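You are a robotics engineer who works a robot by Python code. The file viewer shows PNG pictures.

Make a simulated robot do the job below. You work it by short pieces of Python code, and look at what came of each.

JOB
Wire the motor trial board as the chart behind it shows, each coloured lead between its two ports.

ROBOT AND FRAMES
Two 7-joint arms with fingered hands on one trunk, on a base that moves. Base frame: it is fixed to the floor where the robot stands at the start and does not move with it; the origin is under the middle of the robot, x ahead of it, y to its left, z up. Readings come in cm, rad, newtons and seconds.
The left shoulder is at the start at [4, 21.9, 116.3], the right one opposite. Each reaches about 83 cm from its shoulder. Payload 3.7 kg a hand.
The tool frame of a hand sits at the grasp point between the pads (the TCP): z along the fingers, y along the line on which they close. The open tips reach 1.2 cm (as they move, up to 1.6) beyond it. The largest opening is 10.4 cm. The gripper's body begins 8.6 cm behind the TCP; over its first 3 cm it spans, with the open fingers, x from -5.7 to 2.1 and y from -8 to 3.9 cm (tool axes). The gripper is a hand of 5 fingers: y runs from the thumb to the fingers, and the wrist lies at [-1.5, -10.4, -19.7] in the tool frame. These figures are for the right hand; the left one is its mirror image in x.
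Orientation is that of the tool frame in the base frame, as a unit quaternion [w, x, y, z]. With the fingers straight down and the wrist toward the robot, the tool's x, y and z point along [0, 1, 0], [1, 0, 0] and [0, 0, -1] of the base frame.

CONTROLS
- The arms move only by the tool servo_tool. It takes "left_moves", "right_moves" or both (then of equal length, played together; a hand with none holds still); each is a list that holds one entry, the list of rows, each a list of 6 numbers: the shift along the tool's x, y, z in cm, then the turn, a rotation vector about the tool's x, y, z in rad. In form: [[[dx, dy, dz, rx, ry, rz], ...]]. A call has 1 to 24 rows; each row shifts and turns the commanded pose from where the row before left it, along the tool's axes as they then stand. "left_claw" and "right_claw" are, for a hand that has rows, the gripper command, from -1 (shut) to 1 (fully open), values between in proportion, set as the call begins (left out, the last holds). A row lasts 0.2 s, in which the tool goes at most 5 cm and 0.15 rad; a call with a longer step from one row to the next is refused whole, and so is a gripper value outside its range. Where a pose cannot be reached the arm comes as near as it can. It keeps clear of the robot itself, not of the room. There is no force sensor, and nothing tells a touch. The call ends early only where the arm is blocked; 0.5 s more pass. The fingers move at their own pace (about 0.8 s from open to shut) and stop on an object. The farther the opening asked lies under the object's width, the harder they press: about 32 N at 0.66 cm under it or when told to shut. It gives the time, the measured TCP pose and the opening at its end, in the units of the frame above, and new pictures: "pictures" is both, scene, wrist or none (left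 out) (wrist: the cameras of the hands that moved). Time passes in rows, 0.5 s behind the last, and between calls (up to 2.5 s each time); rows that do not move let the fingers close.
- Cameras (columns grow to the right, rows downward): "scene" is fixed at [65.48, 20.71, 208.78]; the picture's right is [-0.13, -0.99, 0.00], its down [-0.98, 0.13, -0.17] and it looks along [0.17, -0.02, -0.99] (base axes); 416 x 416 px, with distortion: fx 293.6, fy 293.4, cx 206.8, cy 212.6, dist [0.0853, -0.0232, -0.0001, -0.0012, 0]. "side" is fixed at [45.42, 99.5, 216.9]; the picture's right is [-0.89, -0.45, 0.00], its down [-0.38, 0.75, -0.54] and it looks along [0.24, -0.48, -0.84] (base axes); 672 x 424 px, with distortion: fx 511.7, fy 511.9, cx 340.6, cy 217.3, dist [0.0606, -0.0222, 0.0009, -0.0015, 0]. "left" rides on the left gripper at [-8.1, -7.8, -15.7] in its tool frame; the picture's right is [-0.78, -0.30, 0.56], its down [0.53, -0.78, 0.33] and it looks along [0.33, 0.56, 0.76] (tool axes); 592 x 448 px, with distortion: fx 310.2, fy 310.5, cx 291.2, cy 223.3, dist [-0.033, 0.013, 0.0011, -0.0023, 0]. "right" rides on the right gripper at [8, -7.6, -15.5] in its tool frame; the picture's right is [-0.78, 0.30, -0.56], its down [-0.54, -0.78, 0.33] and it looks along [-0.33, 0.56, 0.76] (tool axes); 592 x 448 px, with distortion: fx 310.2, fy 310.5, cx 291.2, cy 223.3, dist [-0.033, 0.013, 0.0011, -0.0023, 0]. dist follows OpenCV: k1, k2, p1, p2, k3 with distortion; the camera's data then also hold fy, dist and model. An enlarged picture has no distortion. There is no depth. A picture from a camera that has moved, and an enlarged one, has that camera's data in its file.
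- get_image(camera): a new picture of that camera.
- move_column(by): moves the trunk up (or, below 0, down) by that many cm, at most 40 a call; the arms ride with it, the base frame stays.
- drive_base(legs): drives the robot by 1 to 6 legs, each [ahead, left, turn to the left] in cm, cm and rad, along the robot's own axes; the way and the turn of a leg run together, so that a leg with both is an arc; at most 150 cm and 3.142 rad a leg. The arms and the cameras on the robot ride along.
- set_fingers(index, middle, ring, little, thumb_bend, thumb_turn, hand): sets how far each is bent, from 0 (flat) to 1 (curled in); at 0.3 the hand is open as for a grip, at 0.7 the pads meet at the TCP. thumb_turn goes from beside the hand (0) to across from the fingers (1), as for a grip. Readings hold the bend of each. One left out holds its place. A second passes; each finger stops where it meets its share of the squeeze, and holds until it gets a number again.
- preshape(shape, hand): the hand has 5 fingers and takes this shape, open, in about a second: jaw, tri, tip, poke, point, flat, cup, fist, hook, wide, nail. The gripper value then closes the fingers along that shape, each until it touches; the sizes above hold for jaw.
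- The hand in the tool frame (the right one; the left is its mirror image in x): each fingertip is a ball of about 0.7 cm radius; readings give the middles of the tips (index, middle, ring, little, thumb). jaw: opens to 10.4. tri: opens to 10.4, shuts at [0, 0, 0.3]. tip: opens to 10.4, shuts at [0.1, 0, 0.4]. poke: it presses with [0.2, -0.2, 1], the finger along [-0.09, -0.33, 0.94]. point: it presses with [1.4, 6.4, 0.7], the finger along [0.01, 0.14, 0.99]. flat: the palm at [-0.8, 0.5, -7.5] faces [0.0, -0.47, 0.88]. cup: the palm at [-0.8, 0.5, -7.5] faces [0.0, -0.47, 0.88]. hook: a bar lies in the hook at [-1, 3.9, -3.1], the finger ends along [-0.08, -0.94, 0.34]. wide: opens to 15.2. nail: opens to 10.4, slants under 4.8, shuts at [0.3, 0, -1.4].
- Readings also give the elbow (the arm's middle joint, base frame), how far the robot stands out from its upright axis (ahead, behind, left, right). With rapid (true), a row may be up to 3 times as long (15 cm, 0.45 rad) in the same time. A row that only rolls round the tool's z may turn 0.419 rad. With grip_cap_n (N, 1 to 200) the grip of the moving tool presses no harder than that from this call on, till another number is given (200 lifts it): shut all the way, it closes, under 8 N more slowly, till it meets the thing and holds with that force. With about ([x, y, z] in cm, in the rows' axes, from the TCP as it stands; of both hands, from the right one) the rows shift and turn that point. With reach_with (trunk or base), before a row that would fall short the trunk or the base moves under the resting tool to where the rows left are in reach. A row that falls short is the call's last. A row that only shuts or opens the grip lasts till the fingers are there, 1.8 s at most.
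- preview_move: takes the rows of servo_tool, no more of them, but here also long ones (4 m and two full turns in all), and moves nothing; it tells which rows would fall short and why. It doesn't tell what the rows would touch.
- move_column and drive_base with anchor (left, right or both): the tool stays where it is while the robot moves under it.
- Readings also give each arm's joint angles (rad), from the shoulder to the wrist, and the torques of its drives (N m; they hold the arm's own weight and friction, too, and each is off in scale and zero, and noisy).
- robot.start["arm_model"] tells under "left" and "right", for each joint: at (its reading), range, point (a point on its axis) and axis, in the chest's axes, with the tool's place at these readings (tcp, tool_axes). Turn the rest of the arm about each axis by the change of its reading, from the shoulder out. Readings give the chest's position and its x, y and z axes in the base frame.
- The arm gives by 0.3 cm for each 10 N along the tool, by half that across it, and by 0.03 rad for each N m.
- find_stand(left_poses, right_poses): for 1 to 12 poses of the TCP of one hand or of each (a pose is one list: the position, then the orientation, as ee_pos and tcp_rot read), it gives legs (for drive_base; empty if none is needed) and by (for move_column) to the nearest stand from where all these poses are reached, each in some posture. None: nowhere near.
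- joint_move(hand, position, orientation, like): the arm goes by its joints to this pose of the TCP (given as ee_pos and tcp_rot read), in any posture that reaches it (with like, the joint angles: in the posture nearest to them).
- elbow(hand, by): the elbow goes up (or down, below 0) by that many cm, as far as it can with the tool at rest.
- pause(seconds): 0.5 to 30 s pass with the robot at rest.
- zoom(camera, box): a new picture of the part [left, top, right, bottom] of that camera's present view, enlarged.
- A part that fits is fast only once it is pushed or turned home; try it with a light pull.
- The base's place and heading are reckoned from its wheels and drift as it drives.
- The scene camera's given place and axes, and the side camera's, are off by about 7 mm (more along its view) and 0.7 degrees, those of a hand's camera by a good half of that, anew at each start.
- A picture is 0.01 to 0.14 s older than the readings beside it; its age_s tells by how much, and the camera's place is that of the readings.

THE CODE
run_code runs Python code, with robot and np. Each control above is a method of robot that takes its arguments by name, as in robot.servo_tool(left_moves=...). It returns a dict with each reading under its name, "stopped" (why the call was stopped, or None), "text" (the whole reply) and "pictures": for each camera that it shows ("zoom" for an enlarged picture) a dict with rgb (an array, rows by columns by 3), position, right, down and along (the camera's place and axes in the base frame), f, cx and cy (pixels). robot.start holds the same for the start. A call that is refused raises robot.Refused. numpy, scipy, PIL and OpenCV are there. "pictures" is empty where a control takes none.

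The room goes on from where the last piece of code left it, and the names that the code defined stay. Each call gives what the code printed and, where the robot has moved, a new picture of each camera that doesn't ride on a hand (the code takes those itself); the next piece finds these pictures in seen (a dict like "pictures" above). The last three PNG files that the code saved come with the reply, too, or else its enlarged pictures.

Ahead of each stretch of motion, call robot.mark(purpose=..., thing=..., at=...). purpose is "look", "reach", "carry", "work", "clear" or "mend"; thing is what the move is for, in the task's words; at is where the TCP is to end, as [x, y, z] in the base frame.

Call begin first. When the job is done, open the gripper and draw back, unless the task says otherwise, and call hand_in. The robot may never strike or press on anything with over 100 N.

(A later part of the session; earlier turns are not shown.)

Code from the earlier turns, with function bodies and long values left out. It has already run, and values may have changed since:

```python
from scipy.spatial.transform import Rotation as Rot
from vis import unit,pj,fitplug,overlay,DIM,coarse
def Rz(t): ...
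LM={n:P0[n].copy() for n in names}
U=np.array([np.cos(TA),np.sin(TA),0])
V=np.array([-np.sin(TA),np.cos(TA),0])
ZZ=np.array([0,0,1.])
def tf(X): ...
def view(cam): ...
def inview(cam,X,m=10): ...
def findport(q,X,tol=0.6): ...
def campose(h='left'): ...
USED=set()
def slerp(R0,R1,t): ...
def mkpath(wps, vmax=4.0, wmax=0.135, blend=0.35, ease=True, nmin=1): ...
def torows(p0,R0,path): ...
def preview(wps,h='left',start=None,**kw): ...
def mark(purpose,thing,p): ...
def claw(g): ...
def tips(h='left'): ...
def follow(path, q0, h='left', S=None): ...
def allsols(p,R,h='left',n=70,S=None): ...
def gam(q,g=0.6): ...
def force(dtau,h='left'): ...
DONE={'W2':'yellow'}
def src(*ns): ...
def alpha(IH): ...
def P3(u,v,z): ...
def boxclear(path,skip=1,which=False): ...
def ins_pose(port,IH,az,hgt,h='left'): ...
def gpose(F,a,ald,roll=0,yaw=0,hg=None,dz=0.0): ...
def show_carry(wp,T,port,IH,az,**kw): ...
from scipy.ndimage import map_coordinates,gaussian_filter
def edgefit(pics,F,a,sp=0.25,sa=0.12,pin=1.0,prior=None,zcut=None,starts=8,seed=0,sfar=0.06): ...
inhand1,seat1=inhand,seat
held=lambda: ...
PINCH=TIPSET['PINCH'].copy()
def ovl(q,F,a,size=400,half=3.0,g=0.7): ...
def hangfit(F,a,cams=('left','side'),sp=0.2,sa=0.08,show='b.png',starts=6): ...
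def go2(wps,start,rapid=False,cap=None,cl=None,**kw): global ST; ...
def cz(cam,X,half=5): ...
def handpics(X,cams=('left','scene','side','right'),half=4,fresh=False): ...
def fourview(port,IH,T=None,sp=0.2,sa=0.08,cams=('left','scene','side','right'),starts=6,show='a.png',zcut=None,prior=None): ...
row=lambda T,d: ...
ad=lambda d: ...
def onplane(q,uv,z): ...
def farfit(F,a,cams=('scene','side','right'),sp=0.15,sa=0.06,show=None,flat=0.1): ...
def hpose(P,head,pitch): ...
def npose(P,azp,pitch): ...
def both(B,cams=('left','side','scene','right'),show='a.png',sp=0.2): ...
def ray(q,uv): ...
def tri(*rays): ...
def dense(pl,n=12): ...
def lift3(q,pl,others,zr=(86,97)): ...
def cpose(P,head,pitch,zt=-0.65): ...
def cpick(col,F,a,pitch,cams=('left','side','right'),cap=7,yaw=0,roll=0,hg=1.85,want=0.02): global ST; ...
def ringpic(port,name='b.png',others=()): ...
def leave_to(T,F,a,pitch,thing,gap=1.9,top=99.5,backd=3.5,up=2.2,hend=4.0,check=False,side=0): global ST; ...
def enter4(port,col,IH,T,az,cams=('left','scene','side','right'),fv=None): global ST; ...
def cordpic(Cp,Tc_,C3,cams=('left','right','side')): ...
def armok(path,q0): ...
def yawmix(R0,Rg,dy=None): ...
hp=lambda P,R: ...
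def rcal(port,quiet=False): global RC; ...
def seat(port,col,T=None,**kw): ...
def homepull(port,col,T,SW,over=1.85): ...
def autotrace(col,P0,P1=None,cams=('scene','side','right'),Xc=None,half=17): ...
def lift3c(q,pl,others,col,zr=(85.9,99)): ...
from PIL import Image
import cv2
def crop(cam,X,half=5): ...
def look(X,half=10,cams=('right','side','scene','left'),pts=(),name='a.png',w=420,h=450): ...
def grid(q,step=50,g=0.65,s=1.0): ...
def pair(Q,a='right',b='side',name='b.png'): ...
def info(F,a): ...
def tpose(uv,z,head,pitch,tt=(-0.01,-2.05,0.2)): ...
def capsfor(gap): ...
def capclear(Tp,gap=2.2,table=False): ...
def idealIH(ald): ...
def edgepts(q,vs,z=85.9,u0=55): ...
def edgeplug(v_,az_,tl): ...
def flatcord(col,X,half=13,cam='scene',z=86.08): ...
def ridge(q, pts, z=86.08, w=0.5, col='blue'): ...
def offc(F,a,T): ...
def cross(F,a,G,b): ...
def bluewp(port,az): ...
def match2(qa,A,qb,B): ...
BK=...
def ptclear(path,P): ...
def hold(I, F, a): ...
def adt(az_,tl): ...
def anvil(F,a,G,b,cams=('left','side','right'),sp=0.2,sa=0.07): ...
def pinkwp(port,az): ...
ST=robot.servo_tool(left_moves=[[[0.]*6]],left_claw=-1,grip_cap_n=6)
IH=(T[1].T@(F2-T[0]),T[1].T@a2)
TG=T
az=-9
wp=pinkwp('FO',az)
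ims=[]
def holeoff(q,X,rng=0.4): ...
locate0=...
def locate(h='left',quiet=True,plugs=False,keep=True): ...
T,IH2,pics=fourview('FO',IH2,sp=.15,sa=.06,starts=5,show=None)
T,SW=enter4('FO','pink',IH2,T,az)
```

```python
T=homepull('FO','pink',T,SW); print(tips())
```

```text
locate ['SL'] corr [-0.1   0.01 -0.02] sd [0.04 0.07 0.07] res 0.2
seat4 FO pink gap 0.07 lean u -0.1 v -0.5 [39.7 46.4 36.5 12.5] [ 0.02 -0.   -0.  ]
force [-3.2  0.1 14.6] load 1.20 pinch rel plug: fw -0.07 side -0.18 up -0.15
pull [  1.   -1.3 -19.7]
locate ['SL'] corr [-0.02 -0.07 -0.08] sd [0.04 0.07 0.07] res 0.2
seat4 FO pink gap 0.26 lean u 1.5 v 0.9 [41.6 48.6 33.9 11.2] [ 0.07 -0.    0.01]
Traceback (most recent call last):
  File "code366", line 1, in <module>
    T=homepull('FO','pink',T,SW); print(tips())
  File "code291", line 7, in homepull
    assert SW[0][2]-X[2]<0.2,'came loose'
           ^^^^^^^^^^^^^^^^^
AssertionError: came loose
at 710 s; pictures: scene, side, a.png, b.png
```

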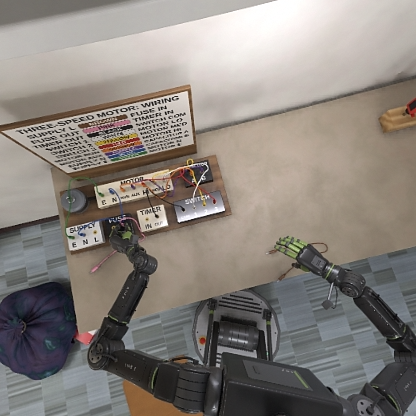

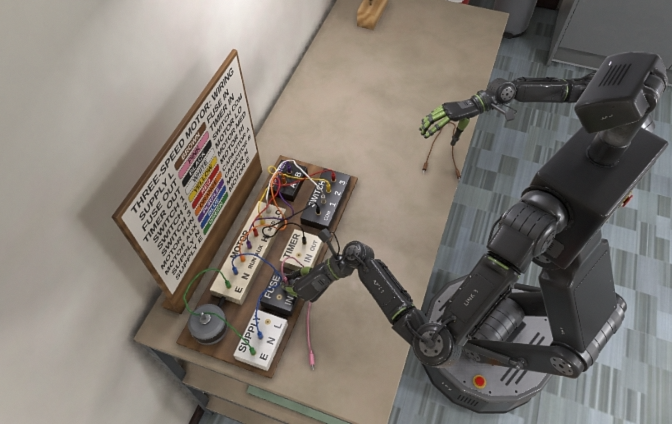

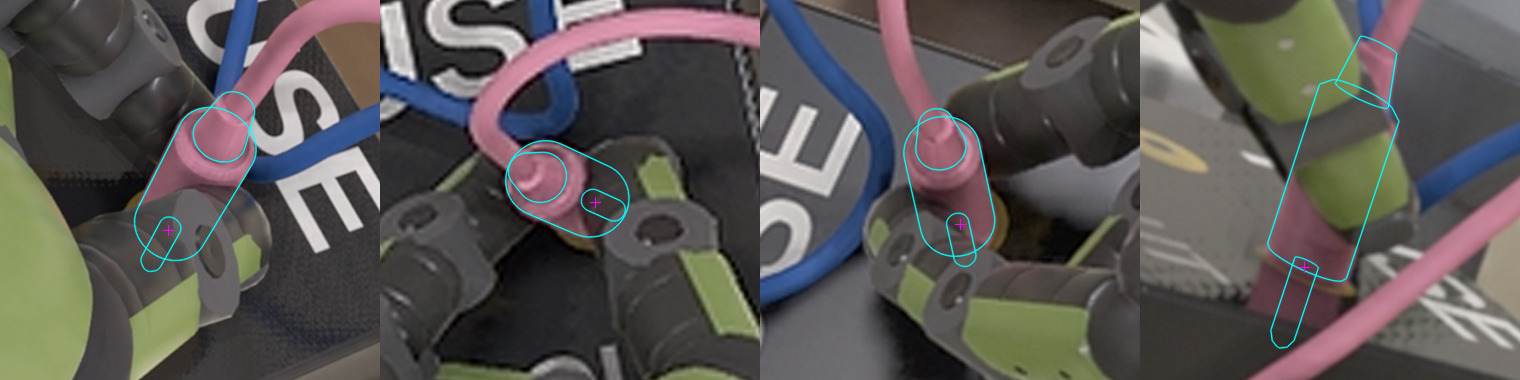

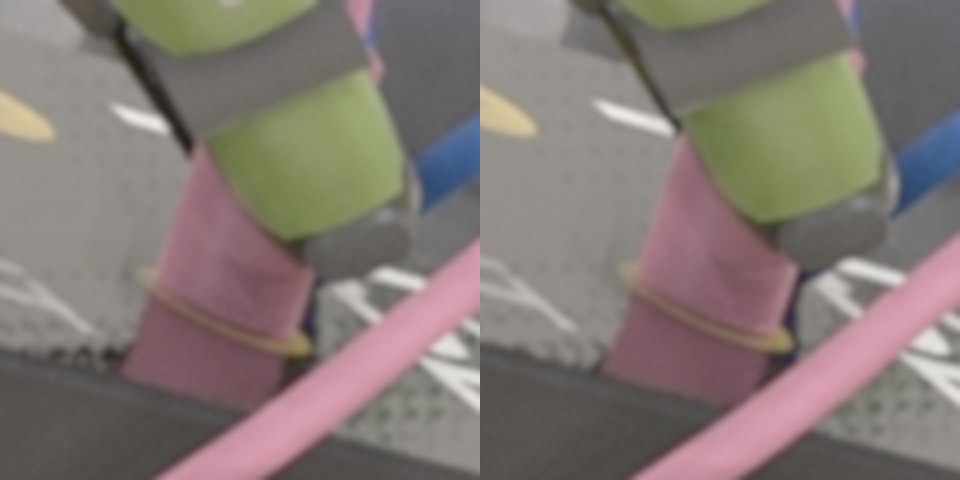

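```python
im=np.array(Image.open('b.png')).astype(np.float32); A_,B_=im[:,:480],im[:,480:]
def shift_of(box):
    l,t,r,b=box; res=cv2.matchTemplate(B_[t-16:b+16,l-16:r+16],A_[t:b,l:r],cv2.TM_SQDIFF); y,x=np.unravel_index(res.argmin(),res.shape); return x-16,y-16
print('ring & plug foot',shift_of((130,255,310,365)),'lettering',shift_of((100,90,170,140)),shift_of((320,275,440,345)),'plug top',shift_of((352,20,395,90)))
for nm,I in (('before',A_),('after',B_)):
    dx,dy=(0,0) if nm=='before' else shift_of((130,255,310,365)); col=np.mean([I[290+dy+int(k*0.45):350+dy+int(k*0.45),215+dx+k] for k in range(-15,16)],0); g_=col[:,1]-col[:,2]; g_-=np.median(g_); w=np.maximum(g_,0); print(nm,'band area %.0f peak %.0f'%(w.sum(),w.max()))
USED.add('FO'); DONE['FO']='pink'
for c in ('scene','side','right','left'): view(c)
Xc=P3(82,45,88); Q={c:cz(c,Xc,17) for c in ('scene','side','right')}; print(pair(Q,'scene','side','a.png')); Image.fromarray(grid(Q['right'])).save('c.png')
```

```text
ring & plug foot (np.int64(2), np.int64(-4)) lettering (np.int64(16), np.int64(-1)) (np.int64(1), np.int64(-5)) plug top (np.int64(3), np.int64(-16))
before band area 239 peak 16
after band area 256 peak 17
416
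at 710 s; pictures: a.png, c.png
```

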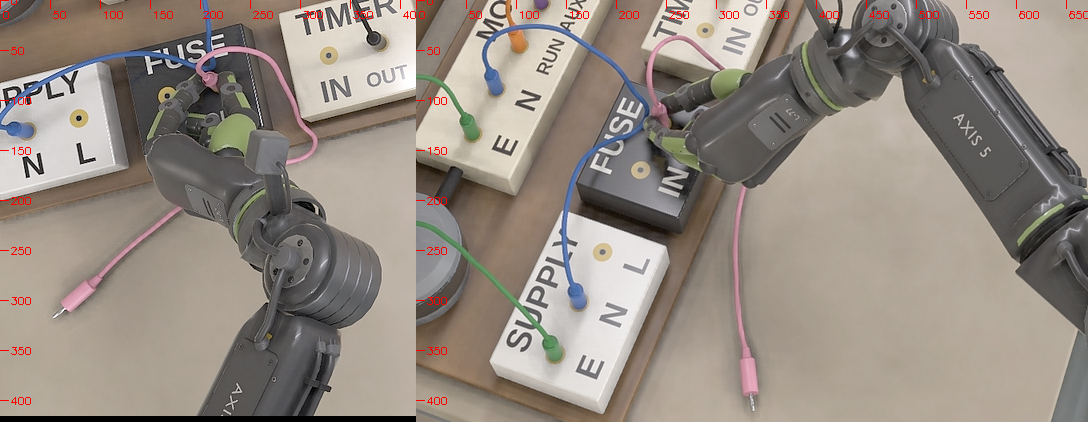

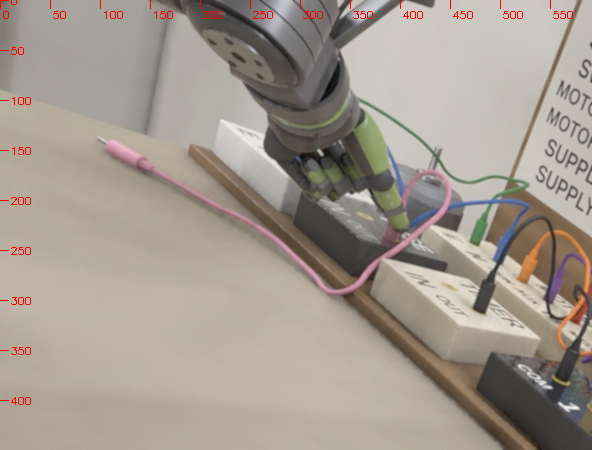

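```python
F_=onplane(Q['scene'],(66,307),86.48); a_=unit(F_-onplane(Q['scene'],(91,287),86.48)); FB,aB,im=farfit(F_,a_,flat=0.04,show='a.png'); FB[2]=86.5; aB=unit([aB[0],aB[1],0])
def edgev(q,us,v0=68,z=85.9):
    out=[]; G=cv2.GaussianBlur(q['rgb'].astype(np.float32),(0,0),1.0)
    for u_ in us:
        vs=np.arange(v0-1.5,v0+1.5,0.02); uv=pj(q,np.array([P3(u_,v_,z) for v_ in vs])); I=np.stack([map_coordinates(G[...,c],uv[:,::-1].T,order=1) for c in range(3)],1); g_=np.abs(np.gradient(I,axis=0)).sum(1); out.append(round(float(vs[g_.argmax()]),2))
    return out
ims=[]
for c in ('scene','side','right'):
    q=cz(c,P3(75,68,85.9),6); print(c,edgev(q,[71,73,75,77,79]))
look(P3(75,68,85.9),7,cams=('scene','side','right'),pts=[P3(u_,68,85.9) for u_ in (71,75,79)],name='b.png',w=520)
T=campose(); q0=np.array(ST['left_joint angles']); print(tf(np.array(ST['left_elbow'])),ST['left_elbow'][2])
TGf=gpose(FB,aB,47,dz=0.15); mix=yawmix(T[1],TGf[1]); f=unit([T[1][0,2],T[1][1,2],0]); p1=T[0]-3.5*f+[0,0,2.8]
wp=[(p1,T[1]),(P3(82,49,98),mix(0.4,0.42)),(TGf[0]+[0,0,7],mix(0.88,0.88)),(TGf[0]+[0,0,2.6],TGf[1])]
Te=gpose(P3(75,67.75,86.5)+1.85*ad(158),ad(158),47,dz=0.15)
path=mkpath([T]+wp,vmax=4,wmax=0.14); s,q1=armok(path,q0); print(len(path),s,q1.round(2),boxclear(path[2:]+[TGf],1,True)); print(armok(mkpath([wp[-1],TGf,Te]),q1))
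print(preview(wp+[TGf,Te],start=T)['text'][:400])
```

```text
farfit u,v [77.02 58.32] rest -0.01 az 117.3 tilt -0.3 [61.4 59.1 57.1]
scene [67.46, 67.44, 67.42, 67.4, 67.44]
side [68.22, 68.2, 67.96, 67.96, 68.22]
right [66.5, 66.7, 66.94, 66.88, 67.1]
[48.971 50.261] 107.05
16 e 0.00 mg 0.40 ac 13.6@15/16 [-0.75  1.63  0.11  1.72  0.59 -1.39  1.23] (1.05, 14, (10, 7))
('e 0.29 mg 0.03 ac 8.7@3/7', array([-1.122,  2.134, -0.388,  1.079,  1.793, -0.958,  1.432]))
every row is in reach
left fingertips at the last pose, as now bent (base frame): [[66.3, 76.9, 86.6], [69.4, 74.7, 91.8], [68.6, 74.8, 93.4], [68.0, 74.8, 94.6], [65.8, 75.0, 86.8]]
at 710 s; pictures: scene, side, a.png, b.png
```

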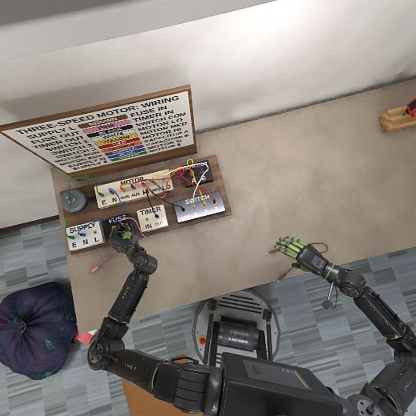

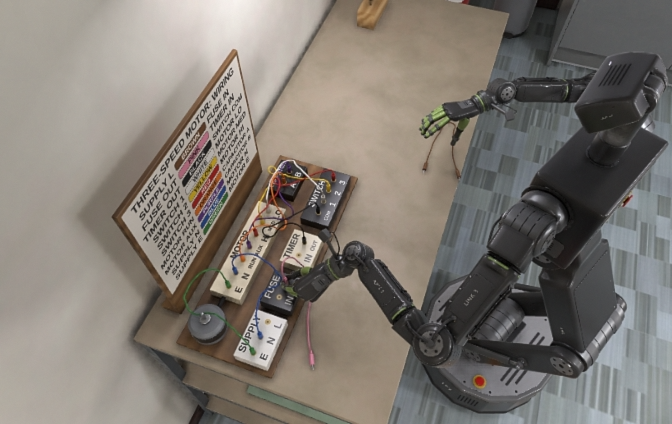

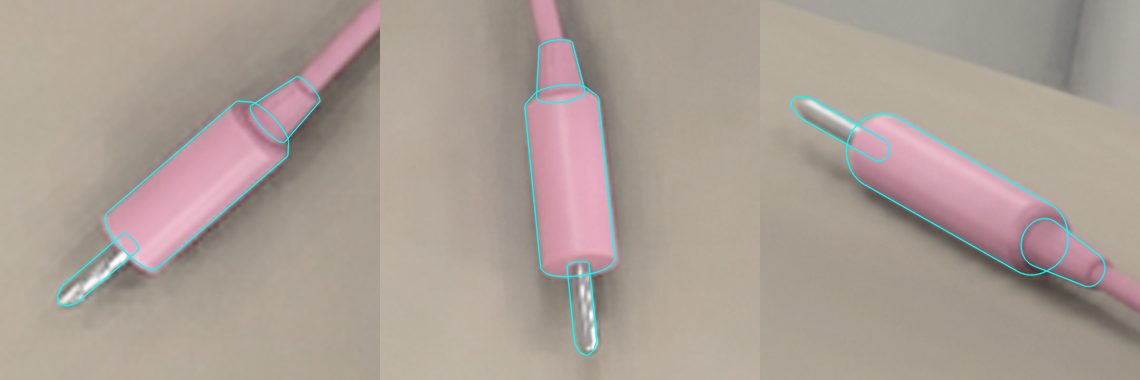

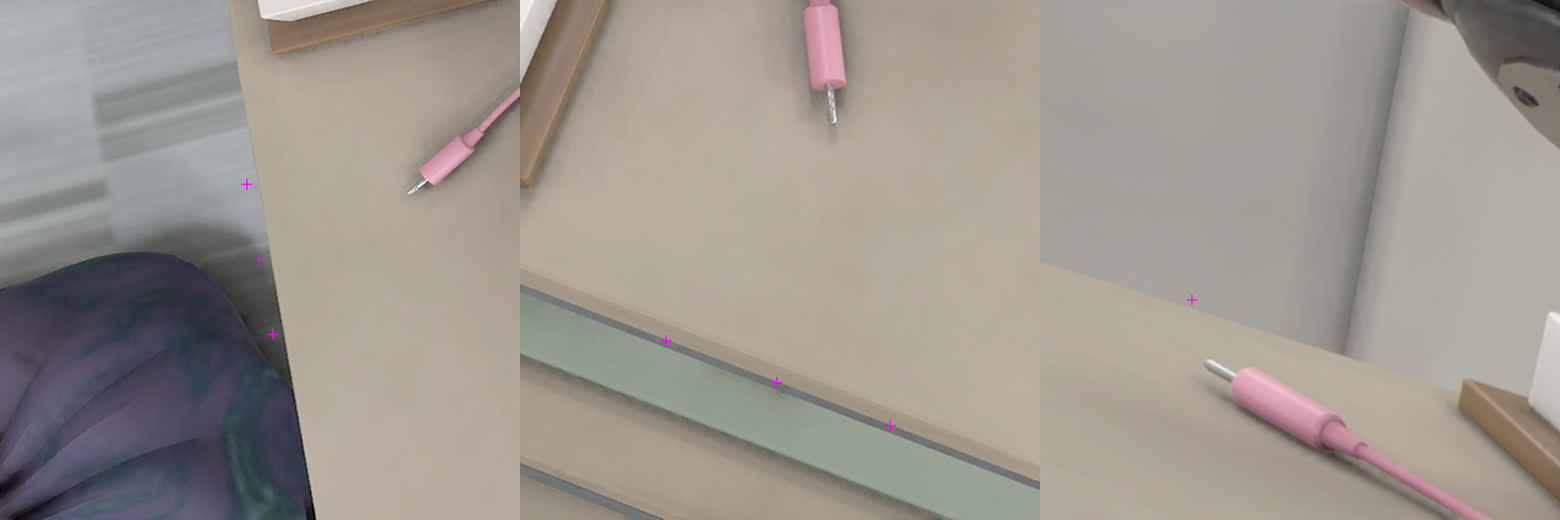

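```python
qs_,e=follow(mkpath([wp[-1],TGf]),q1); qg=qs_[-1]
for u_ in (68,73,78):
    for az_ in (135,145,155):
        Te=gpose(P3(u_,67.25,86.5)+1.85*ad(az_),ad(az_),47,dz=0.15); s,q2=armok(mkpath([TGf,Te]),qg); print(u_,az_,s,q2.round(2))
I=idealIH(50)
for az_ in (-15,-8): print(az_,boxclear([ins_pose('TI',I,az_,-1.42)],1,True),ptclear([ins_pose('TI',I,az_,-1.42)],BK),[np.round(s_[-1] if isinstance(s_,tuple) else s_,2) for s_ in allsols(*ins_pose('TI',I,az_,-1.42),n=20)][:4])
```

```text
68 135 e 0.00 mg 0.25 ac 11.1@4/5 [-0.43  1.83 -0.68  1.61  0.85 -1.08  1.59]
68 145 e 0.00 mg 0.23 ac 11.1@4/5 [-0.46  1.75 -0.53  1.5   0.97 -1.21  1.5 ]
68 155 e 0.00 mg 0.20 ac 11.1@0/6 [-0.6   1.65 -0.23  1.36  1.02 -1.38  1.43]
73 135 e 0.00 mg 0.22 ac 11.1@0/4 [-0.58  1.68 -0.28  1.43  0.82 -1.2   1.34]
73 145 e 0.00 mg 0.11 ac 9.7@4/5 [-1.05  1.8   0.06  1.29  1.08 -1.19  1.39]
73 155 e 0.26 mg 0.03 ac 8.7@4/6 [-1.12  1.99 -0.09  1.16  1.44 -1.1   1.44]
78 135 e 0.07 mg 0.03 ac 8.9@2/4 [-1.12  2.12 -0.29  1.21  1.35 -0.81  1.47]
78 145 e 0.29 mg 0.03 ac 8.2@3/5 [-1.12  2.01 -0.09  1.08  1.37 -1.05  1.39]
78 155 e 0.37 mg 0.03 ac 8.4@2/6 [-1.12  1.83  0.3   1.01  1.15 -1.31  1.36]
-15 (1.08, 0, (2, 1)) (np.float64(1.8), 0) [array([ 0.48,  1.24, -0.9 ,  1.89,  0.1 , -1.41,  2.88]), array([ 0.33, -0.16,  0.7 ,  1.89, -0.5 , -1.  ,  1.24]), array([ 0.09,  0.99, -0.3 ,  1.89, -0.06, -1.42,  2.55]), array([ 1.77, -0.13,  2.49,  1.89, -2.78,  0.66,  1.87])]
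-8 (1.07, 0, (11, 22)) (np.float64(1.4), 0) [array([ 1.72,  1.11, -2.41,  1.86,  0.42, -1.42, -2.89]), array([ 0.19,  0.93, -0.37,  1.86, -0.1 , -1.56,  2.59]), array([ 0.21,  0.05,  0.41,  1.86,  2.53,  1.2 , -1.45]), array([ 0.38, -0.22,  0.7 ,  1.86,  2.44,  0.99, -1.76])]
at 710 s; pictures: none, as the robot has not moved
```

```python
mark('reach','second pink plug',TGf[0]); ST=robot.servo_tool(left_moves=[[[0.]*6]+torows(*T,path)],left_claw=claw(1.8),grip_cap_n=200); print(ST['stopped'],ST['clock'],tips(),np.round(ST['left_joint angles'],2))
for c in ('scene','side','right'): view(c)
rcal('FI')
(FB,aB),=both([(FB,aB)],cams=('left','side','scene','right')); info(FB,aB)
im=look(P3(89,39,91),9,cams=('scene','side','right'),w=480,name=None); Image.fromarray(np.hstack([im,ringpic('FO',None)])).save('b.png')
r_=seat1('FO','pink',cams=('scene','side'),held=False,zs=(-1.0,-1.4),show=None)
```

```text
None 714.2 (array([-0.15,  1.69,  0.41]), array([ 0.01, -1.71,  0.28])) [-0.87  1.59  0.26  1.72  0.56 -1.41  1.21]
rcal [('FI', [0.26, 0.04], 0.47)] [-0.2   0.01 -0.31]
[69.2 56.1 28.7 61.7] [-0.04 -0.    0.01] [ 0.03 -0.03 -0.  ] az 118.0 tilt 0.1 rest 0.01
F [77.05 58.29] 86.5 az 118.0 tilt 0.1 rest 0.01 pinch above table 0.59
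seat FO pink gap 0.04 tip u -0.01 v 0.03 lean u -0.1 v 0.5 score 139 [88, 110] [0.027, 0.009] sd 0.04
at 714 s; pictures: scene, side, a.png, b.png
```

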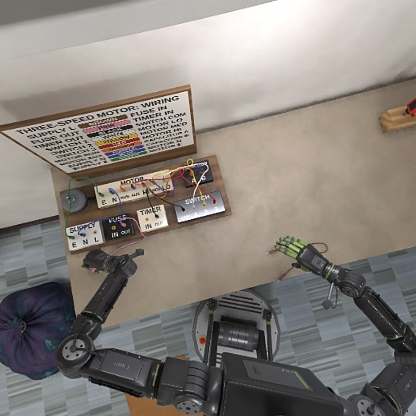

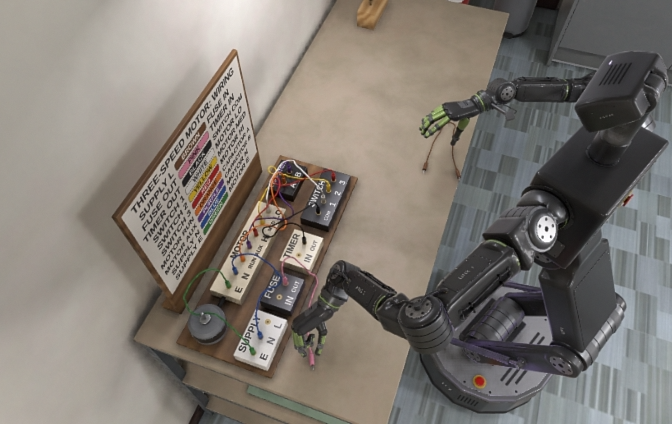

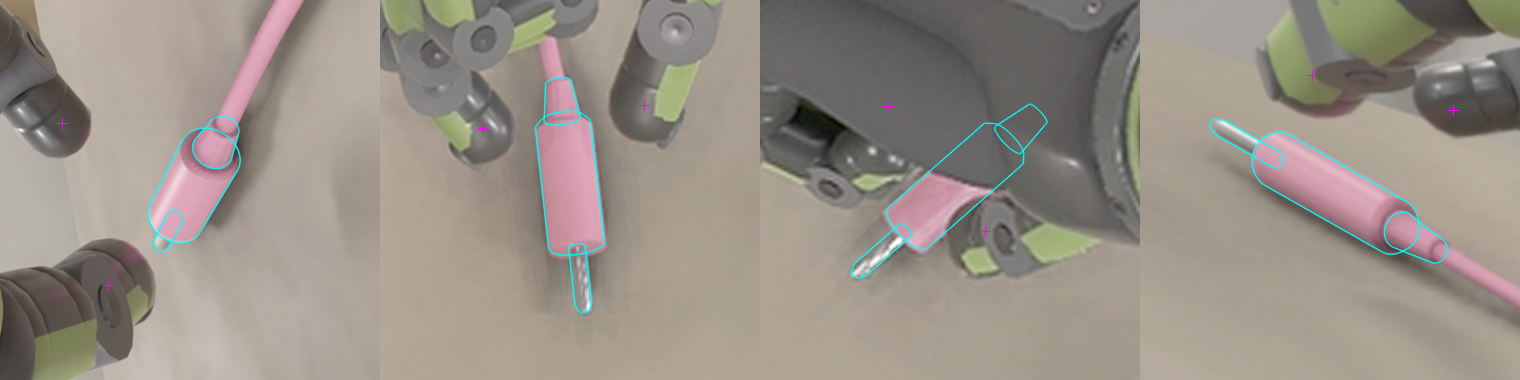

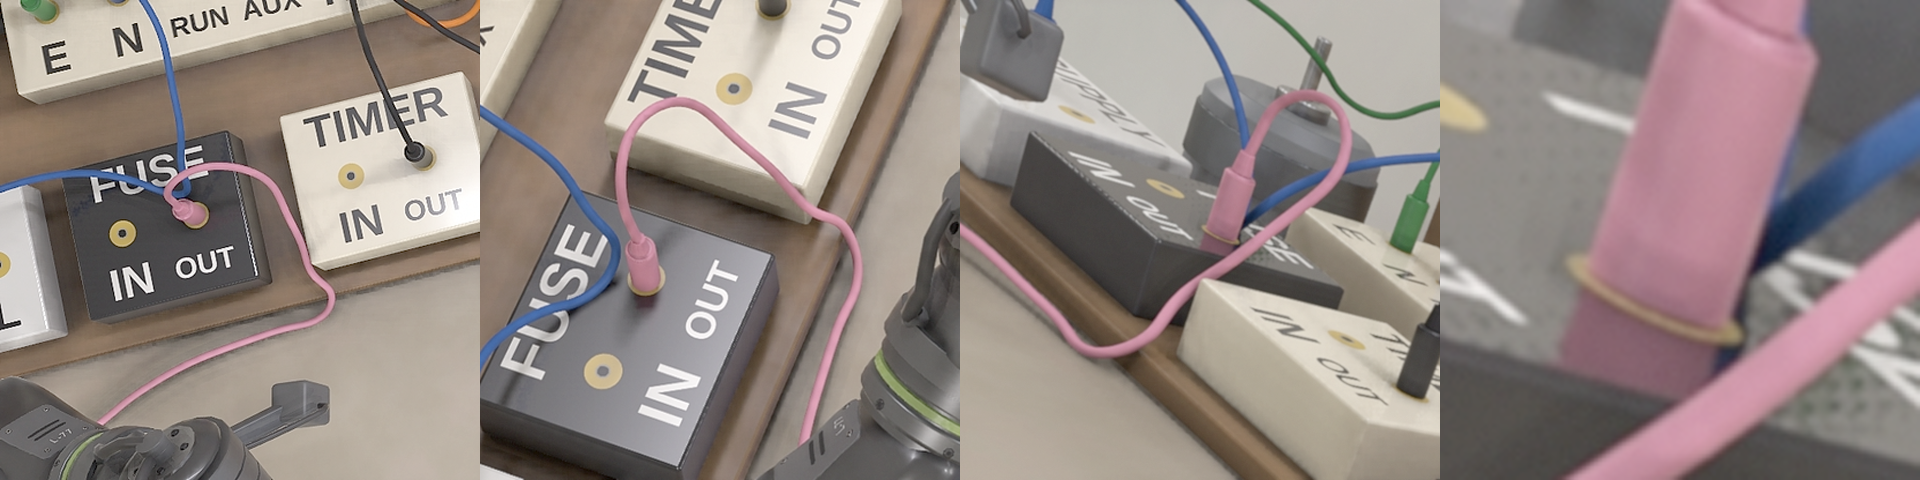

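```python
FB[2]=86.5; aB=unit([aB[0],aB[1],0]); TGf=gpose(FB,aB,47,dz=0.13,hg=1.8); T=campose(); tq=np.array(ST['left_joint torques'])
go2([(TGf[0]+[0,0,1.0],TGf[1]),TGf],T,vmax=0.9,blend=0.2); print('force',force(np.array(ST['left_joint torques'])-tq))
for c in ('side','right','scene'): view(c)
rcal('FI',True); F1,a1,e,n=hangfit(FB,aB,cams=('left','side','right'),sp=0.15,sa=0.04); T=campose(); print(offc(F1,a1,T))
assert 0.1<e@n<0.5 and abs(e@T[1][:,1])<0.4
d=-np.clip(e@n-0.25,0,0.2)*ZZ-0.6*(e@T[1][:,1])*T[1][:,1]-0.6*(e@a1)*a1
ST=robot.servo_tool(left_moves=[[row(T,d),[0.]*6]],left_claw=-1,grip_cap_n=4); print('shut',ST['left_finger_gap'],tips())
view('left'); T=campose(); If=(T[1].T@(F1-T[0]),T[1].T@a1); print(offc(F1,a1,T))
dy=np.radians(158)-np.arctan2(a1@V,a1@U); Rx=Rz(dy)@T[1]; ax=Rx@If[1]; Fx=P3(68.8,67.1,86.5+0.25)+1.85*ax; Tx=(Fx-Rx@If[0],Rx)
mid=[(T[0]*0.88+Tx[0]*0.12+[0,0,1.0],slerp(T[1],Rx,0.12)),(Tx[0]*0.9+T[0]*0.1+[0,0,0.7],slerp(T[1],Rx,0.92)),Tx]
r=preview(mid,start=T)['text'].split('\n')[0]; print(r[:200]); assert r.startswith('every')
mark('carry','second pink plug: to the table edge for a full pinch',Tx[0]); go2(mid,T,vmax=2.8,wmax=0.13)
for c in ('side','right','scene','left'): view(c)
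rcal('FI',True); T=campose(); F2,a2,e,n=hangfit(T[0]+T[1]@If[0],T[1]@If[1],cams=('left','side','scene','right'),sp=0.2,sa=0.08,starts=8); info(F2,a2); T=campose(); print(offc(F2,a2,T),'pinch at',tf(F2-1.85*a2),[(T[0]+T[1]@t)[2].round(2) for t in tips()])
look(F2-1.85*a2,3.5,pts=[P3(u_,67.42,85.9) for u_ in (65,66,67,68,69,70,71,72)],w=440);
```

```text
go2 4 rows; off [-0.    0.09  0.35] gap 2.11 clock 715.4 q [-1.01  1.73  0.22  1.67  0.63 -1.28  1.38] (array([-0.15,  1.69,  0.41]), array([ 0.01, -1.71,  0.28]))
force [-0.6 -4.   5. ]
hangfit [43.  59.  28.3] [-0.06 -0.   -0.  ] rest 0.02 tips inside of axis 0.30 side 0.09 along -0.04 [ 0.73 -0.01  0.68]
pinch line off the axis 0.27; index at 1.94, thumb at 1.89 behind the face
shut 0.84 (array([-0.08,  1.01,  0.43]), array([-0.06, -1.08,  0.29]))
pinch line off the axis 0.18; index at 1.94, thumb at 2.00 behind the face
every row is in reach
go2 7 rows; off [-0.24  0.1   0.15] gap 0.62 clock 718.9 q [-0.68  1.52  0.04  1.32  0.89 -1.52  1.34] (array([-0.08,  1.01,  0.43]), array([-0.02, -1.21,  0.32]))
hangfit [37.2 42.8 42. ] [-0.11 -0.14 -0.11] rest 0.21 tips inside of axis 0.40 side -0.03 along -0.17 [ 0.73 -0.    0.69]
F [67.06 67.96] 86.69 az 158.1 tilt -0.7 rest 0.21 pinch above table 0.81
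pinch line off the axis 0.35; index at 2.00, thumb at 2.03 behind the face pinch at [68.777 67.264] [np.float64(87.02), np.float64(87.13)]
at 719 s; pictures: scene, side, b.png, a.png
```

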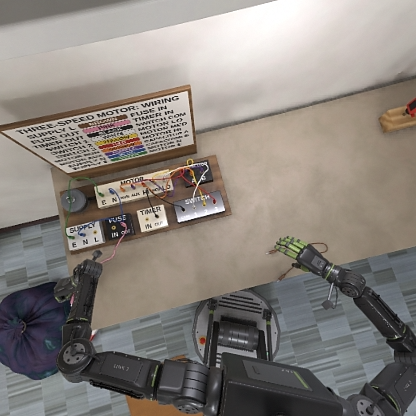

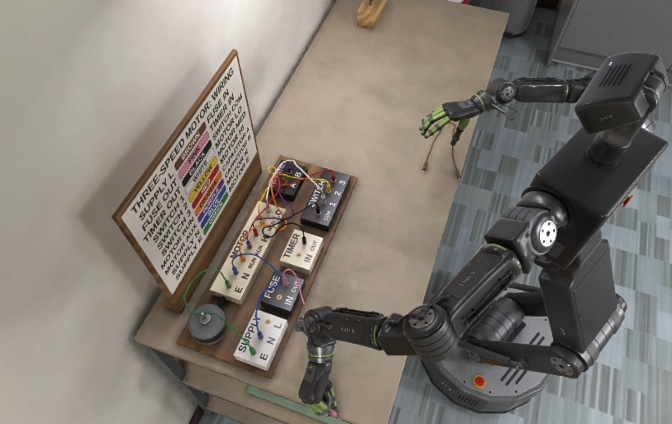

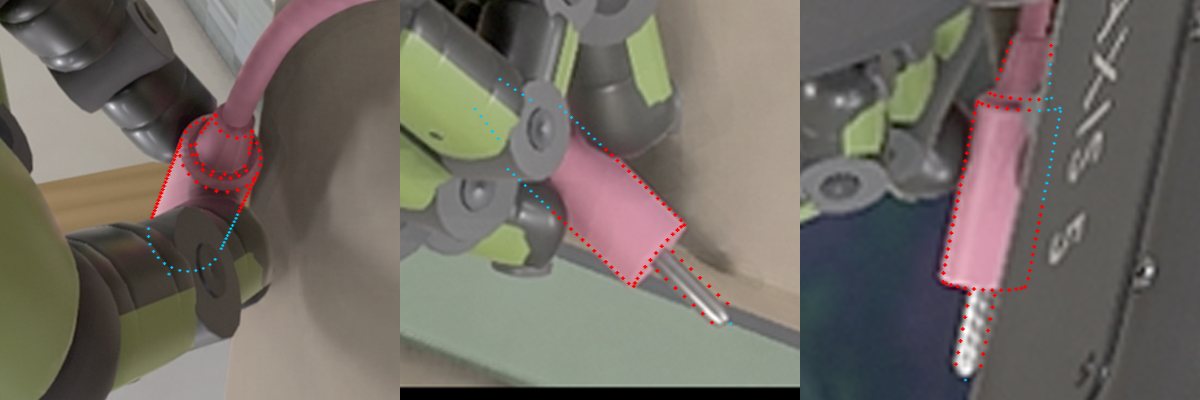

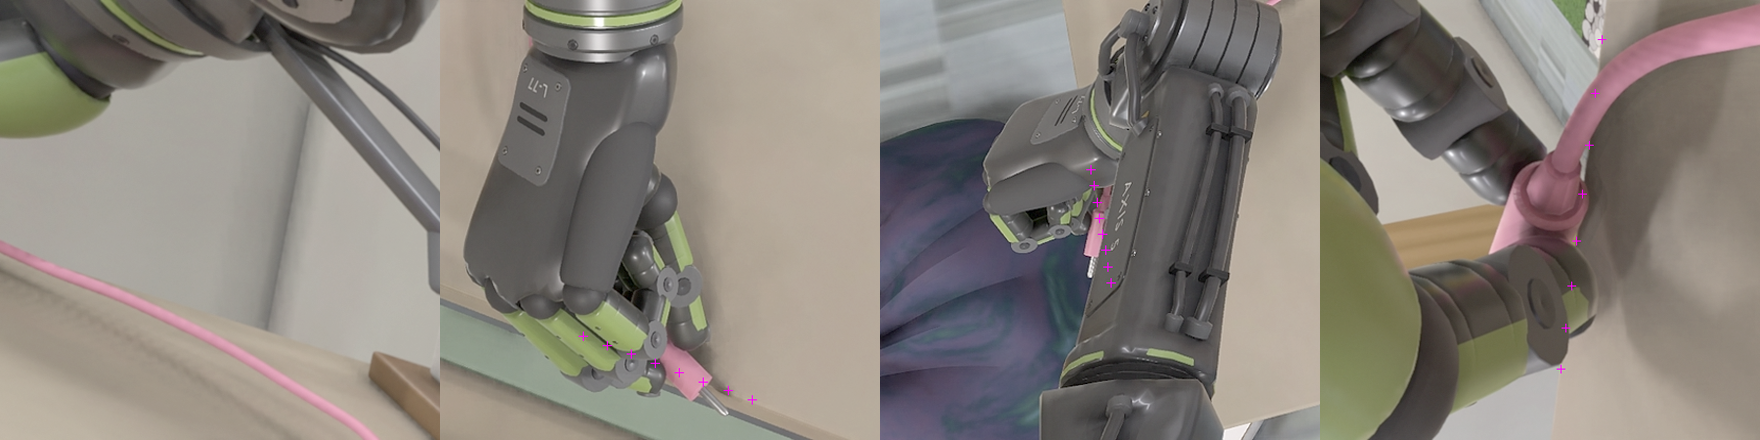

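```python
def rolled(T,a,deg,dz):
    # roll about the plug's axis through the pinch so that the index goes down (deg>0)
    Pm=T[0]+T[1]@PINCH; Rr=Rot.from_rotvec(np.radians(deg)*a).as_matrix()
    if ((Rr@T[1])[2,1]-T[1][2,1])*deg>0: Rr=Rr.T
    R2=Rr@T[1]; return Pm+[0,0,dz]-R2@PINCH,R2
T=campose(); ah=unit([a2[0],a2[1],0]); Ta=(T[0]-0.2*ZZ,T[1]); Tb=rolled(T,ah,8,-0.55); tq=np.array(ST['left_joint torques']); G_=F2-2.0*a2
mark('work','second pink plug: seat it deeper in the pinch',Tb[0])
rows=[row(T,-0.2*ZZ)]+torows(*Ta,mkpath([Ta,Tb],vmax=0.15,wmax=0.06,ease=False))
ST=robot.servo_tool(left_moves=[rows],left_claw=-1,grip_cap_n=1.2); print(len(rows),tips(),force(np.array(ST['left_joint torques'])-tq))
for c in ('side','scene','left'): view(c)
G_[2]=86.5; F2,a2,e,n=hangfit(G_+2.0*ah,ah,cams=('left','side','scene'),sp=0.15,sa=0.1,starts=10); info(F2,a2); T=campose(); print(offc(F2,a2,T),'pinch at',tf(F2-1.85*a2),[(T[0]+T[1]@t)[2].round(2) for t in tips()])
```

```text
4 (array([-0.08,  1.06,  0.39]), array([ 0.1 , -1.2 ,  0.27])) [-2.4  0.1  4.1]
hangfit [35.4 42.  14. ] [-0.01  0.02  0.01] rest -0.03 tips inside of axis 0.15 side -0.07 along -0.24 [ 0.76 -0.03  0.65]
F [67.02 67.87] 86.56 az 159.3 tilt 2.3 rest -0.03 pinch above table 0.59
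pinch line off the axis 0.17; index at 2.12, thumb at 2.00 behind the face pinch at [68.745 67.218] [np.float64(86.42), np.float64(86.94)]
at 721 s; pictures: scene, side, b.png
```

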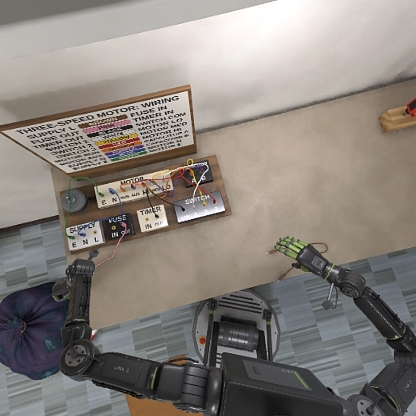

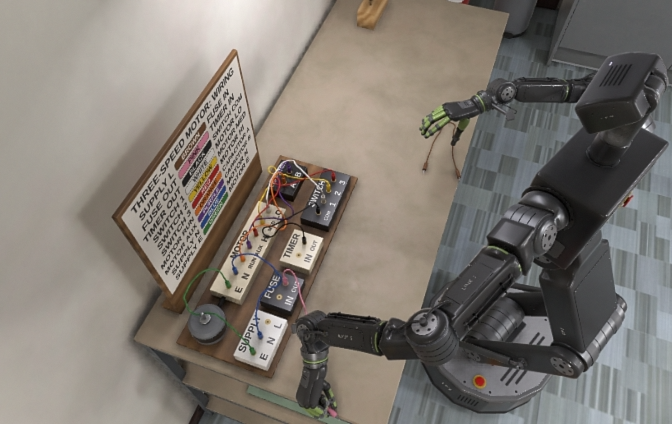

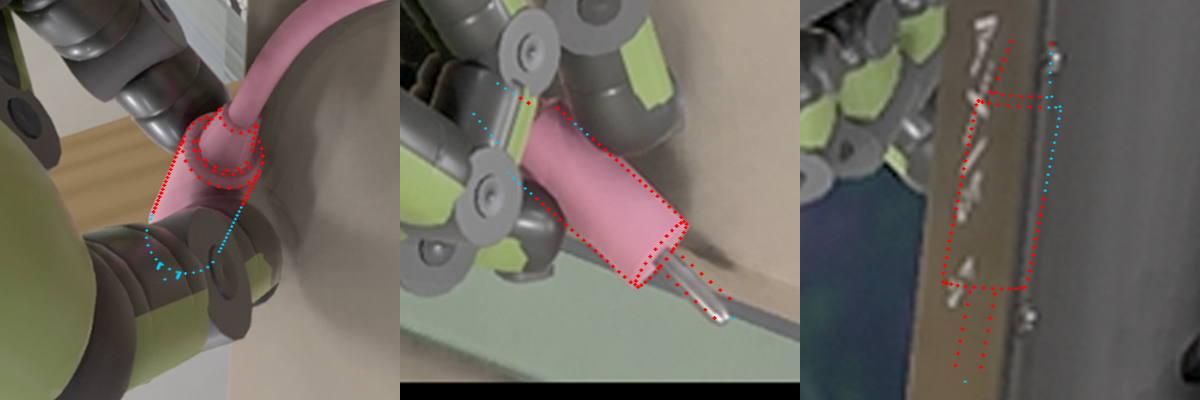

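```python
def edgemeas(F,a,cams=('left','side')):
    for c in cams: view(c)
    pics=handpics(F-1.4*a,cams); F1,a1,inf=edgefit(pics,F,a,sp=0.12,sa=0.05,prior=lambda F,b:[((F-2.2*b)[2]-86.5)/0.08],starts=8,sfar=0.12); T=campose()
    print(inf['sc'],inf['T'].round(2),end=' '); info(F1,a1); print(offc(F1,a1,T),[(T[0]+T[1]@t)[2].round(2) for t in tips()]); Image.fromarray(np.hstack([ovl(q,F1+inf['T']*q['far'],a1) for q in pics])).save('b.png'); return F1,a1
F2,a2=edgemeas(F2,unit([a2[0],a2[1],0]))
T=campose(); ah=unit([a2[0],a2[1],0]); Tb=rolled(T,ah,3,-0.1); tq=np.array(ST['left_joint torques'])
ST=robot.servo_tool(left_moves=[torows(*T,mkpath([T,Tb],vmax=0.15,wmax=0.03,ease=False))]); print(tips(),force(np.array(ST['left_joint torques'])-tq))
F2,a2=edgemeas(F2,a2)
```

```text
[35.1 37. ] [-0.08 -0.04 -0.02] F [67.01 67.95] 86.57 az 157.7 tilt 2.8 rest -0.04 pinch above table 0.58
pinch line off the axis 0.17; index at 2.13, thumb at 2.07 behind the face [np.float64(86.42), np.float64(86.94)]
(array([-0.08,  1.06,  0.39]), array([ 0.02, -1.32,  0.3 ])) [ 0.4  0.3 -2.1]
[37.8 48.2] [-0.   -0.02 -0.  ] F [66.96 67.86] 86.5 az 155.6 tilt 1.8 rest -0.07 pinch above table 0.54
pinch line off the axis 0.02; index at 1.99, thumb at 2.05 behind the face [np.float64(86.22), np.float64(86.8)]
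at 721 s; pictures: scene, side, b.png
```

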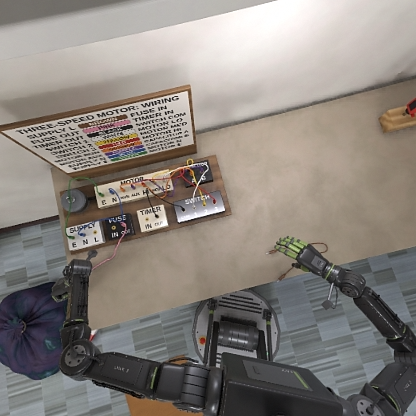

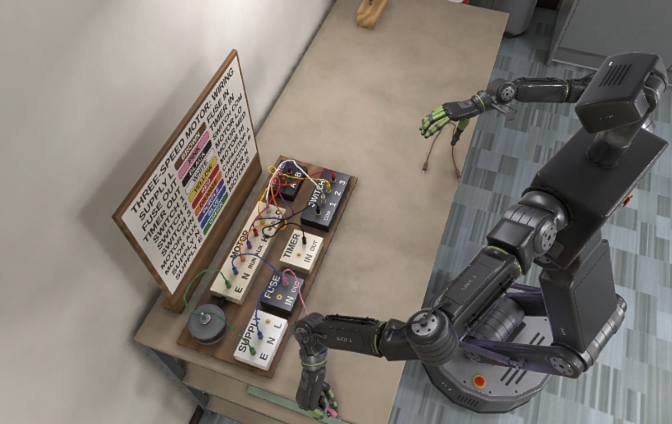

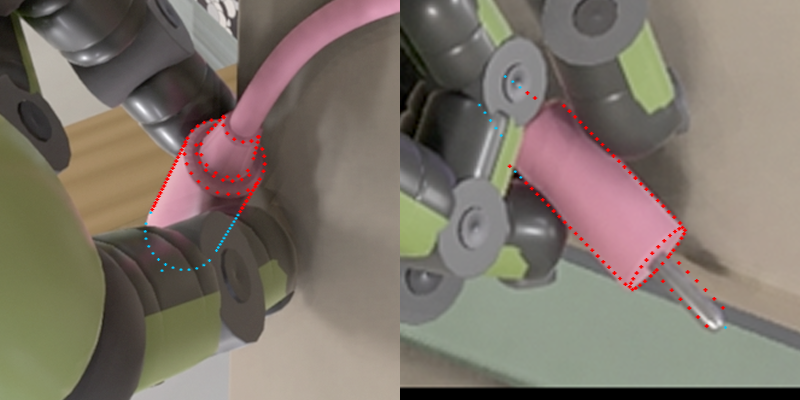

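```python
T=campose(); IH=(T[1].T@(F2-T[0]),T[1].T@a2); mark('carry','pink lead to TIMER IN',ins_pose('TI',IH,-12,1.0)[0])
ST=robot.servo_tool(left_moves=[[row(T,0.05*ZZ),row(T,0.4*ZZ),row(T,0.9*ZZ)]],left_claw=-1,grip_cap_n=6); print(ST['left_finger_gap'],tips())
for c in ('side','scene','left'): view(c)
T=campose(); F2,a2,e,n=hangfit(T[0]+T[1]@IH[0],T[1]@IH[1],cams=('left','side'),sp=0.12,sa=0.06,starts=8); info(F2,a2); T=campose(); print(offc(F2,a2,T))
IH=(T[1].T@(F2-T[0]),T[1].T@a2); TG=T; print(IH,alpha(IH))
def tiwp(az):
    T1=ins_pose('TI',IH,az,1.0); mix=yawmix(TG[1],T1[1])
    return [(TG[0]+P3(0.5,-2.5,2.5),mix(0.05,0.05)),(P3(72,48,93),mix(0.3,0.25)),(P3(78,27,96),mix(0.7,0.55)),(P3(86,29.5,98.5),mix(0.95,0.88)),(T1[0]+P3(-0.8,0.2,3.0),mix(1,0.99)),(T1[0]+[0,0,1.2],T1[1]),T1]
for az in (-20,-12): show_carry(tiwp(az),TG,'TI',IH,az,vmax=3.8,wmax=0.13); print('   ',capclear(ins_pose('TI',IH,az,-1.42),1.1),boxclear([ins_pose('TI',IH,az,-1.42)],1,True),ptclear(mkpath([TG]+tiwp(az),vmax=3.8,wmax=0.13),BK))
```

```text
0.43 (array([-0.08,  1.12,  0.5 ]), array([-0.06, -1.24,  0.33]))
hangfit [37.8 47.3] [-0.13 -0.15  0.02] rest 1.08 tips inside of axis 0.11 side -0.10 along -0.07 [0.77 0.04 0.64]
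F [67.12 68.05] 87.66 az 155.4 tilt 2.1 rest 1.08 pinch above table 1.69
pinch line off the axis 0.01; index at 1.82, thumb at 1.99 behind the face
(array([1.373, 0.166, 1.651]), array([0.767, 0.035, 0.641])) 50.10586634331122
-20 19 e 0.12 [-1.12  1.73  0.63  1.97  0.38 -1.14  2.97] mg 0.03 ac 12.8 (2.52, 15, (11, 22)) {'yellow': 15.0, 'red': 13.7, 'purple': 12.7, 'orange': 9.9} every row is in reach
    (1.11, 10, 1) (1.12, 0, (2, 1)) (np.float64(2.3), 18)
-12 19 e 0.18 [-1.12  1.78  0.67  1.95  0.5  -1.24  2.97] mg 0.03 ac 12.7 (2.15, 15, (11, 22)) {'yellow': 15.0, 'red': 13.7, 'purple': 12.6, 'orange': 9.9} every row is in reach
    (1.2, 0, 1) (1.16, 0, (2, 1)) (np.float64(1.8), 18)
at 724 s; pictures: scene, side, b.png
```

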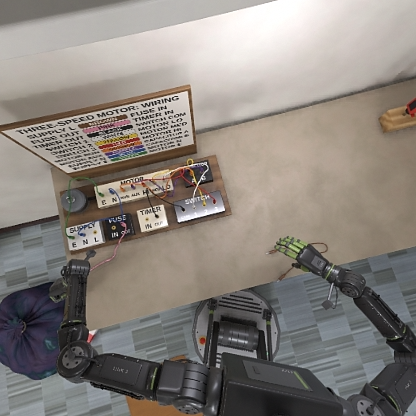

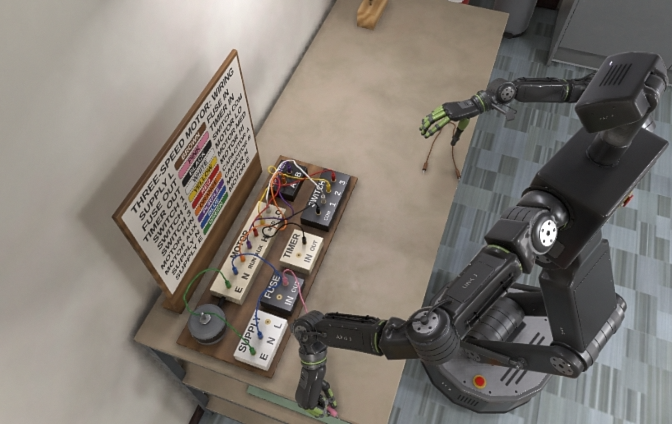

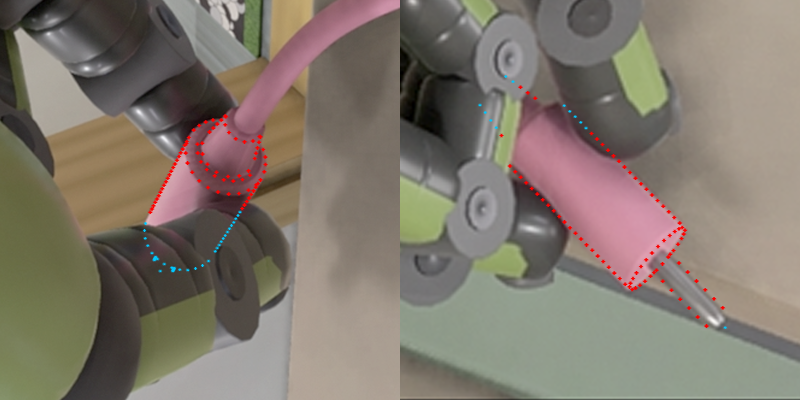

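```python
az=-15; wp=tiwp(az); assert show_carry(wp,TG,'TI',IH,az,vmax=3.8,wmax=0.13)
go2(wp,TG,vmax=3.8,wmax=0.13); print(held())
for c in ('scene','side','right','left'): view(c)
look(P3(86,38,90),15,name='c.png')
rcal('FI')
T,IH2,pics=fourview('TI',IH,sp=.25,sa=.12,starts=10)
```

```text
-15 19 e 0.16 [-1.12  1.76  0.65  1.96  0.45 -1.2   2.97] mg 0.03 ac 12.8 (2.28, 15, (11, 22)) {'yellow': 15.0, 'red': 13.7, 'purple': 12.6, 'orange': 9.9} every row is in reach
go2 19 rows; off [-0.03 -0.13  0.11] gap 0.44 clock 728.5 q [ 0.29  1.23 -0.58  1.96  0.15 -1.44  2.76] (array([-0.08,  1.12,  0.5 ]), array([-0.06, -1.24,  0.33]))
True
rcal [('FI', [0.01, 0.0], 0.5)] [-0.32  0.07 -0.3 ]
locate ['SL'] corr [-0.09 -0.02 -0.05] sd [0.04 0.08 0.07] res 0.2
[40.5 39.6 39.3 18.9] [ 0.01 -0.01 -0.01] tip u -0.20 v -0.31 z 1.06 lean u -3.1 v -0.4 [1.42 0.12 1.58] [0.79 0.02 0.61]
at 729 s; pictures: scene, side, c.png, a.png
```

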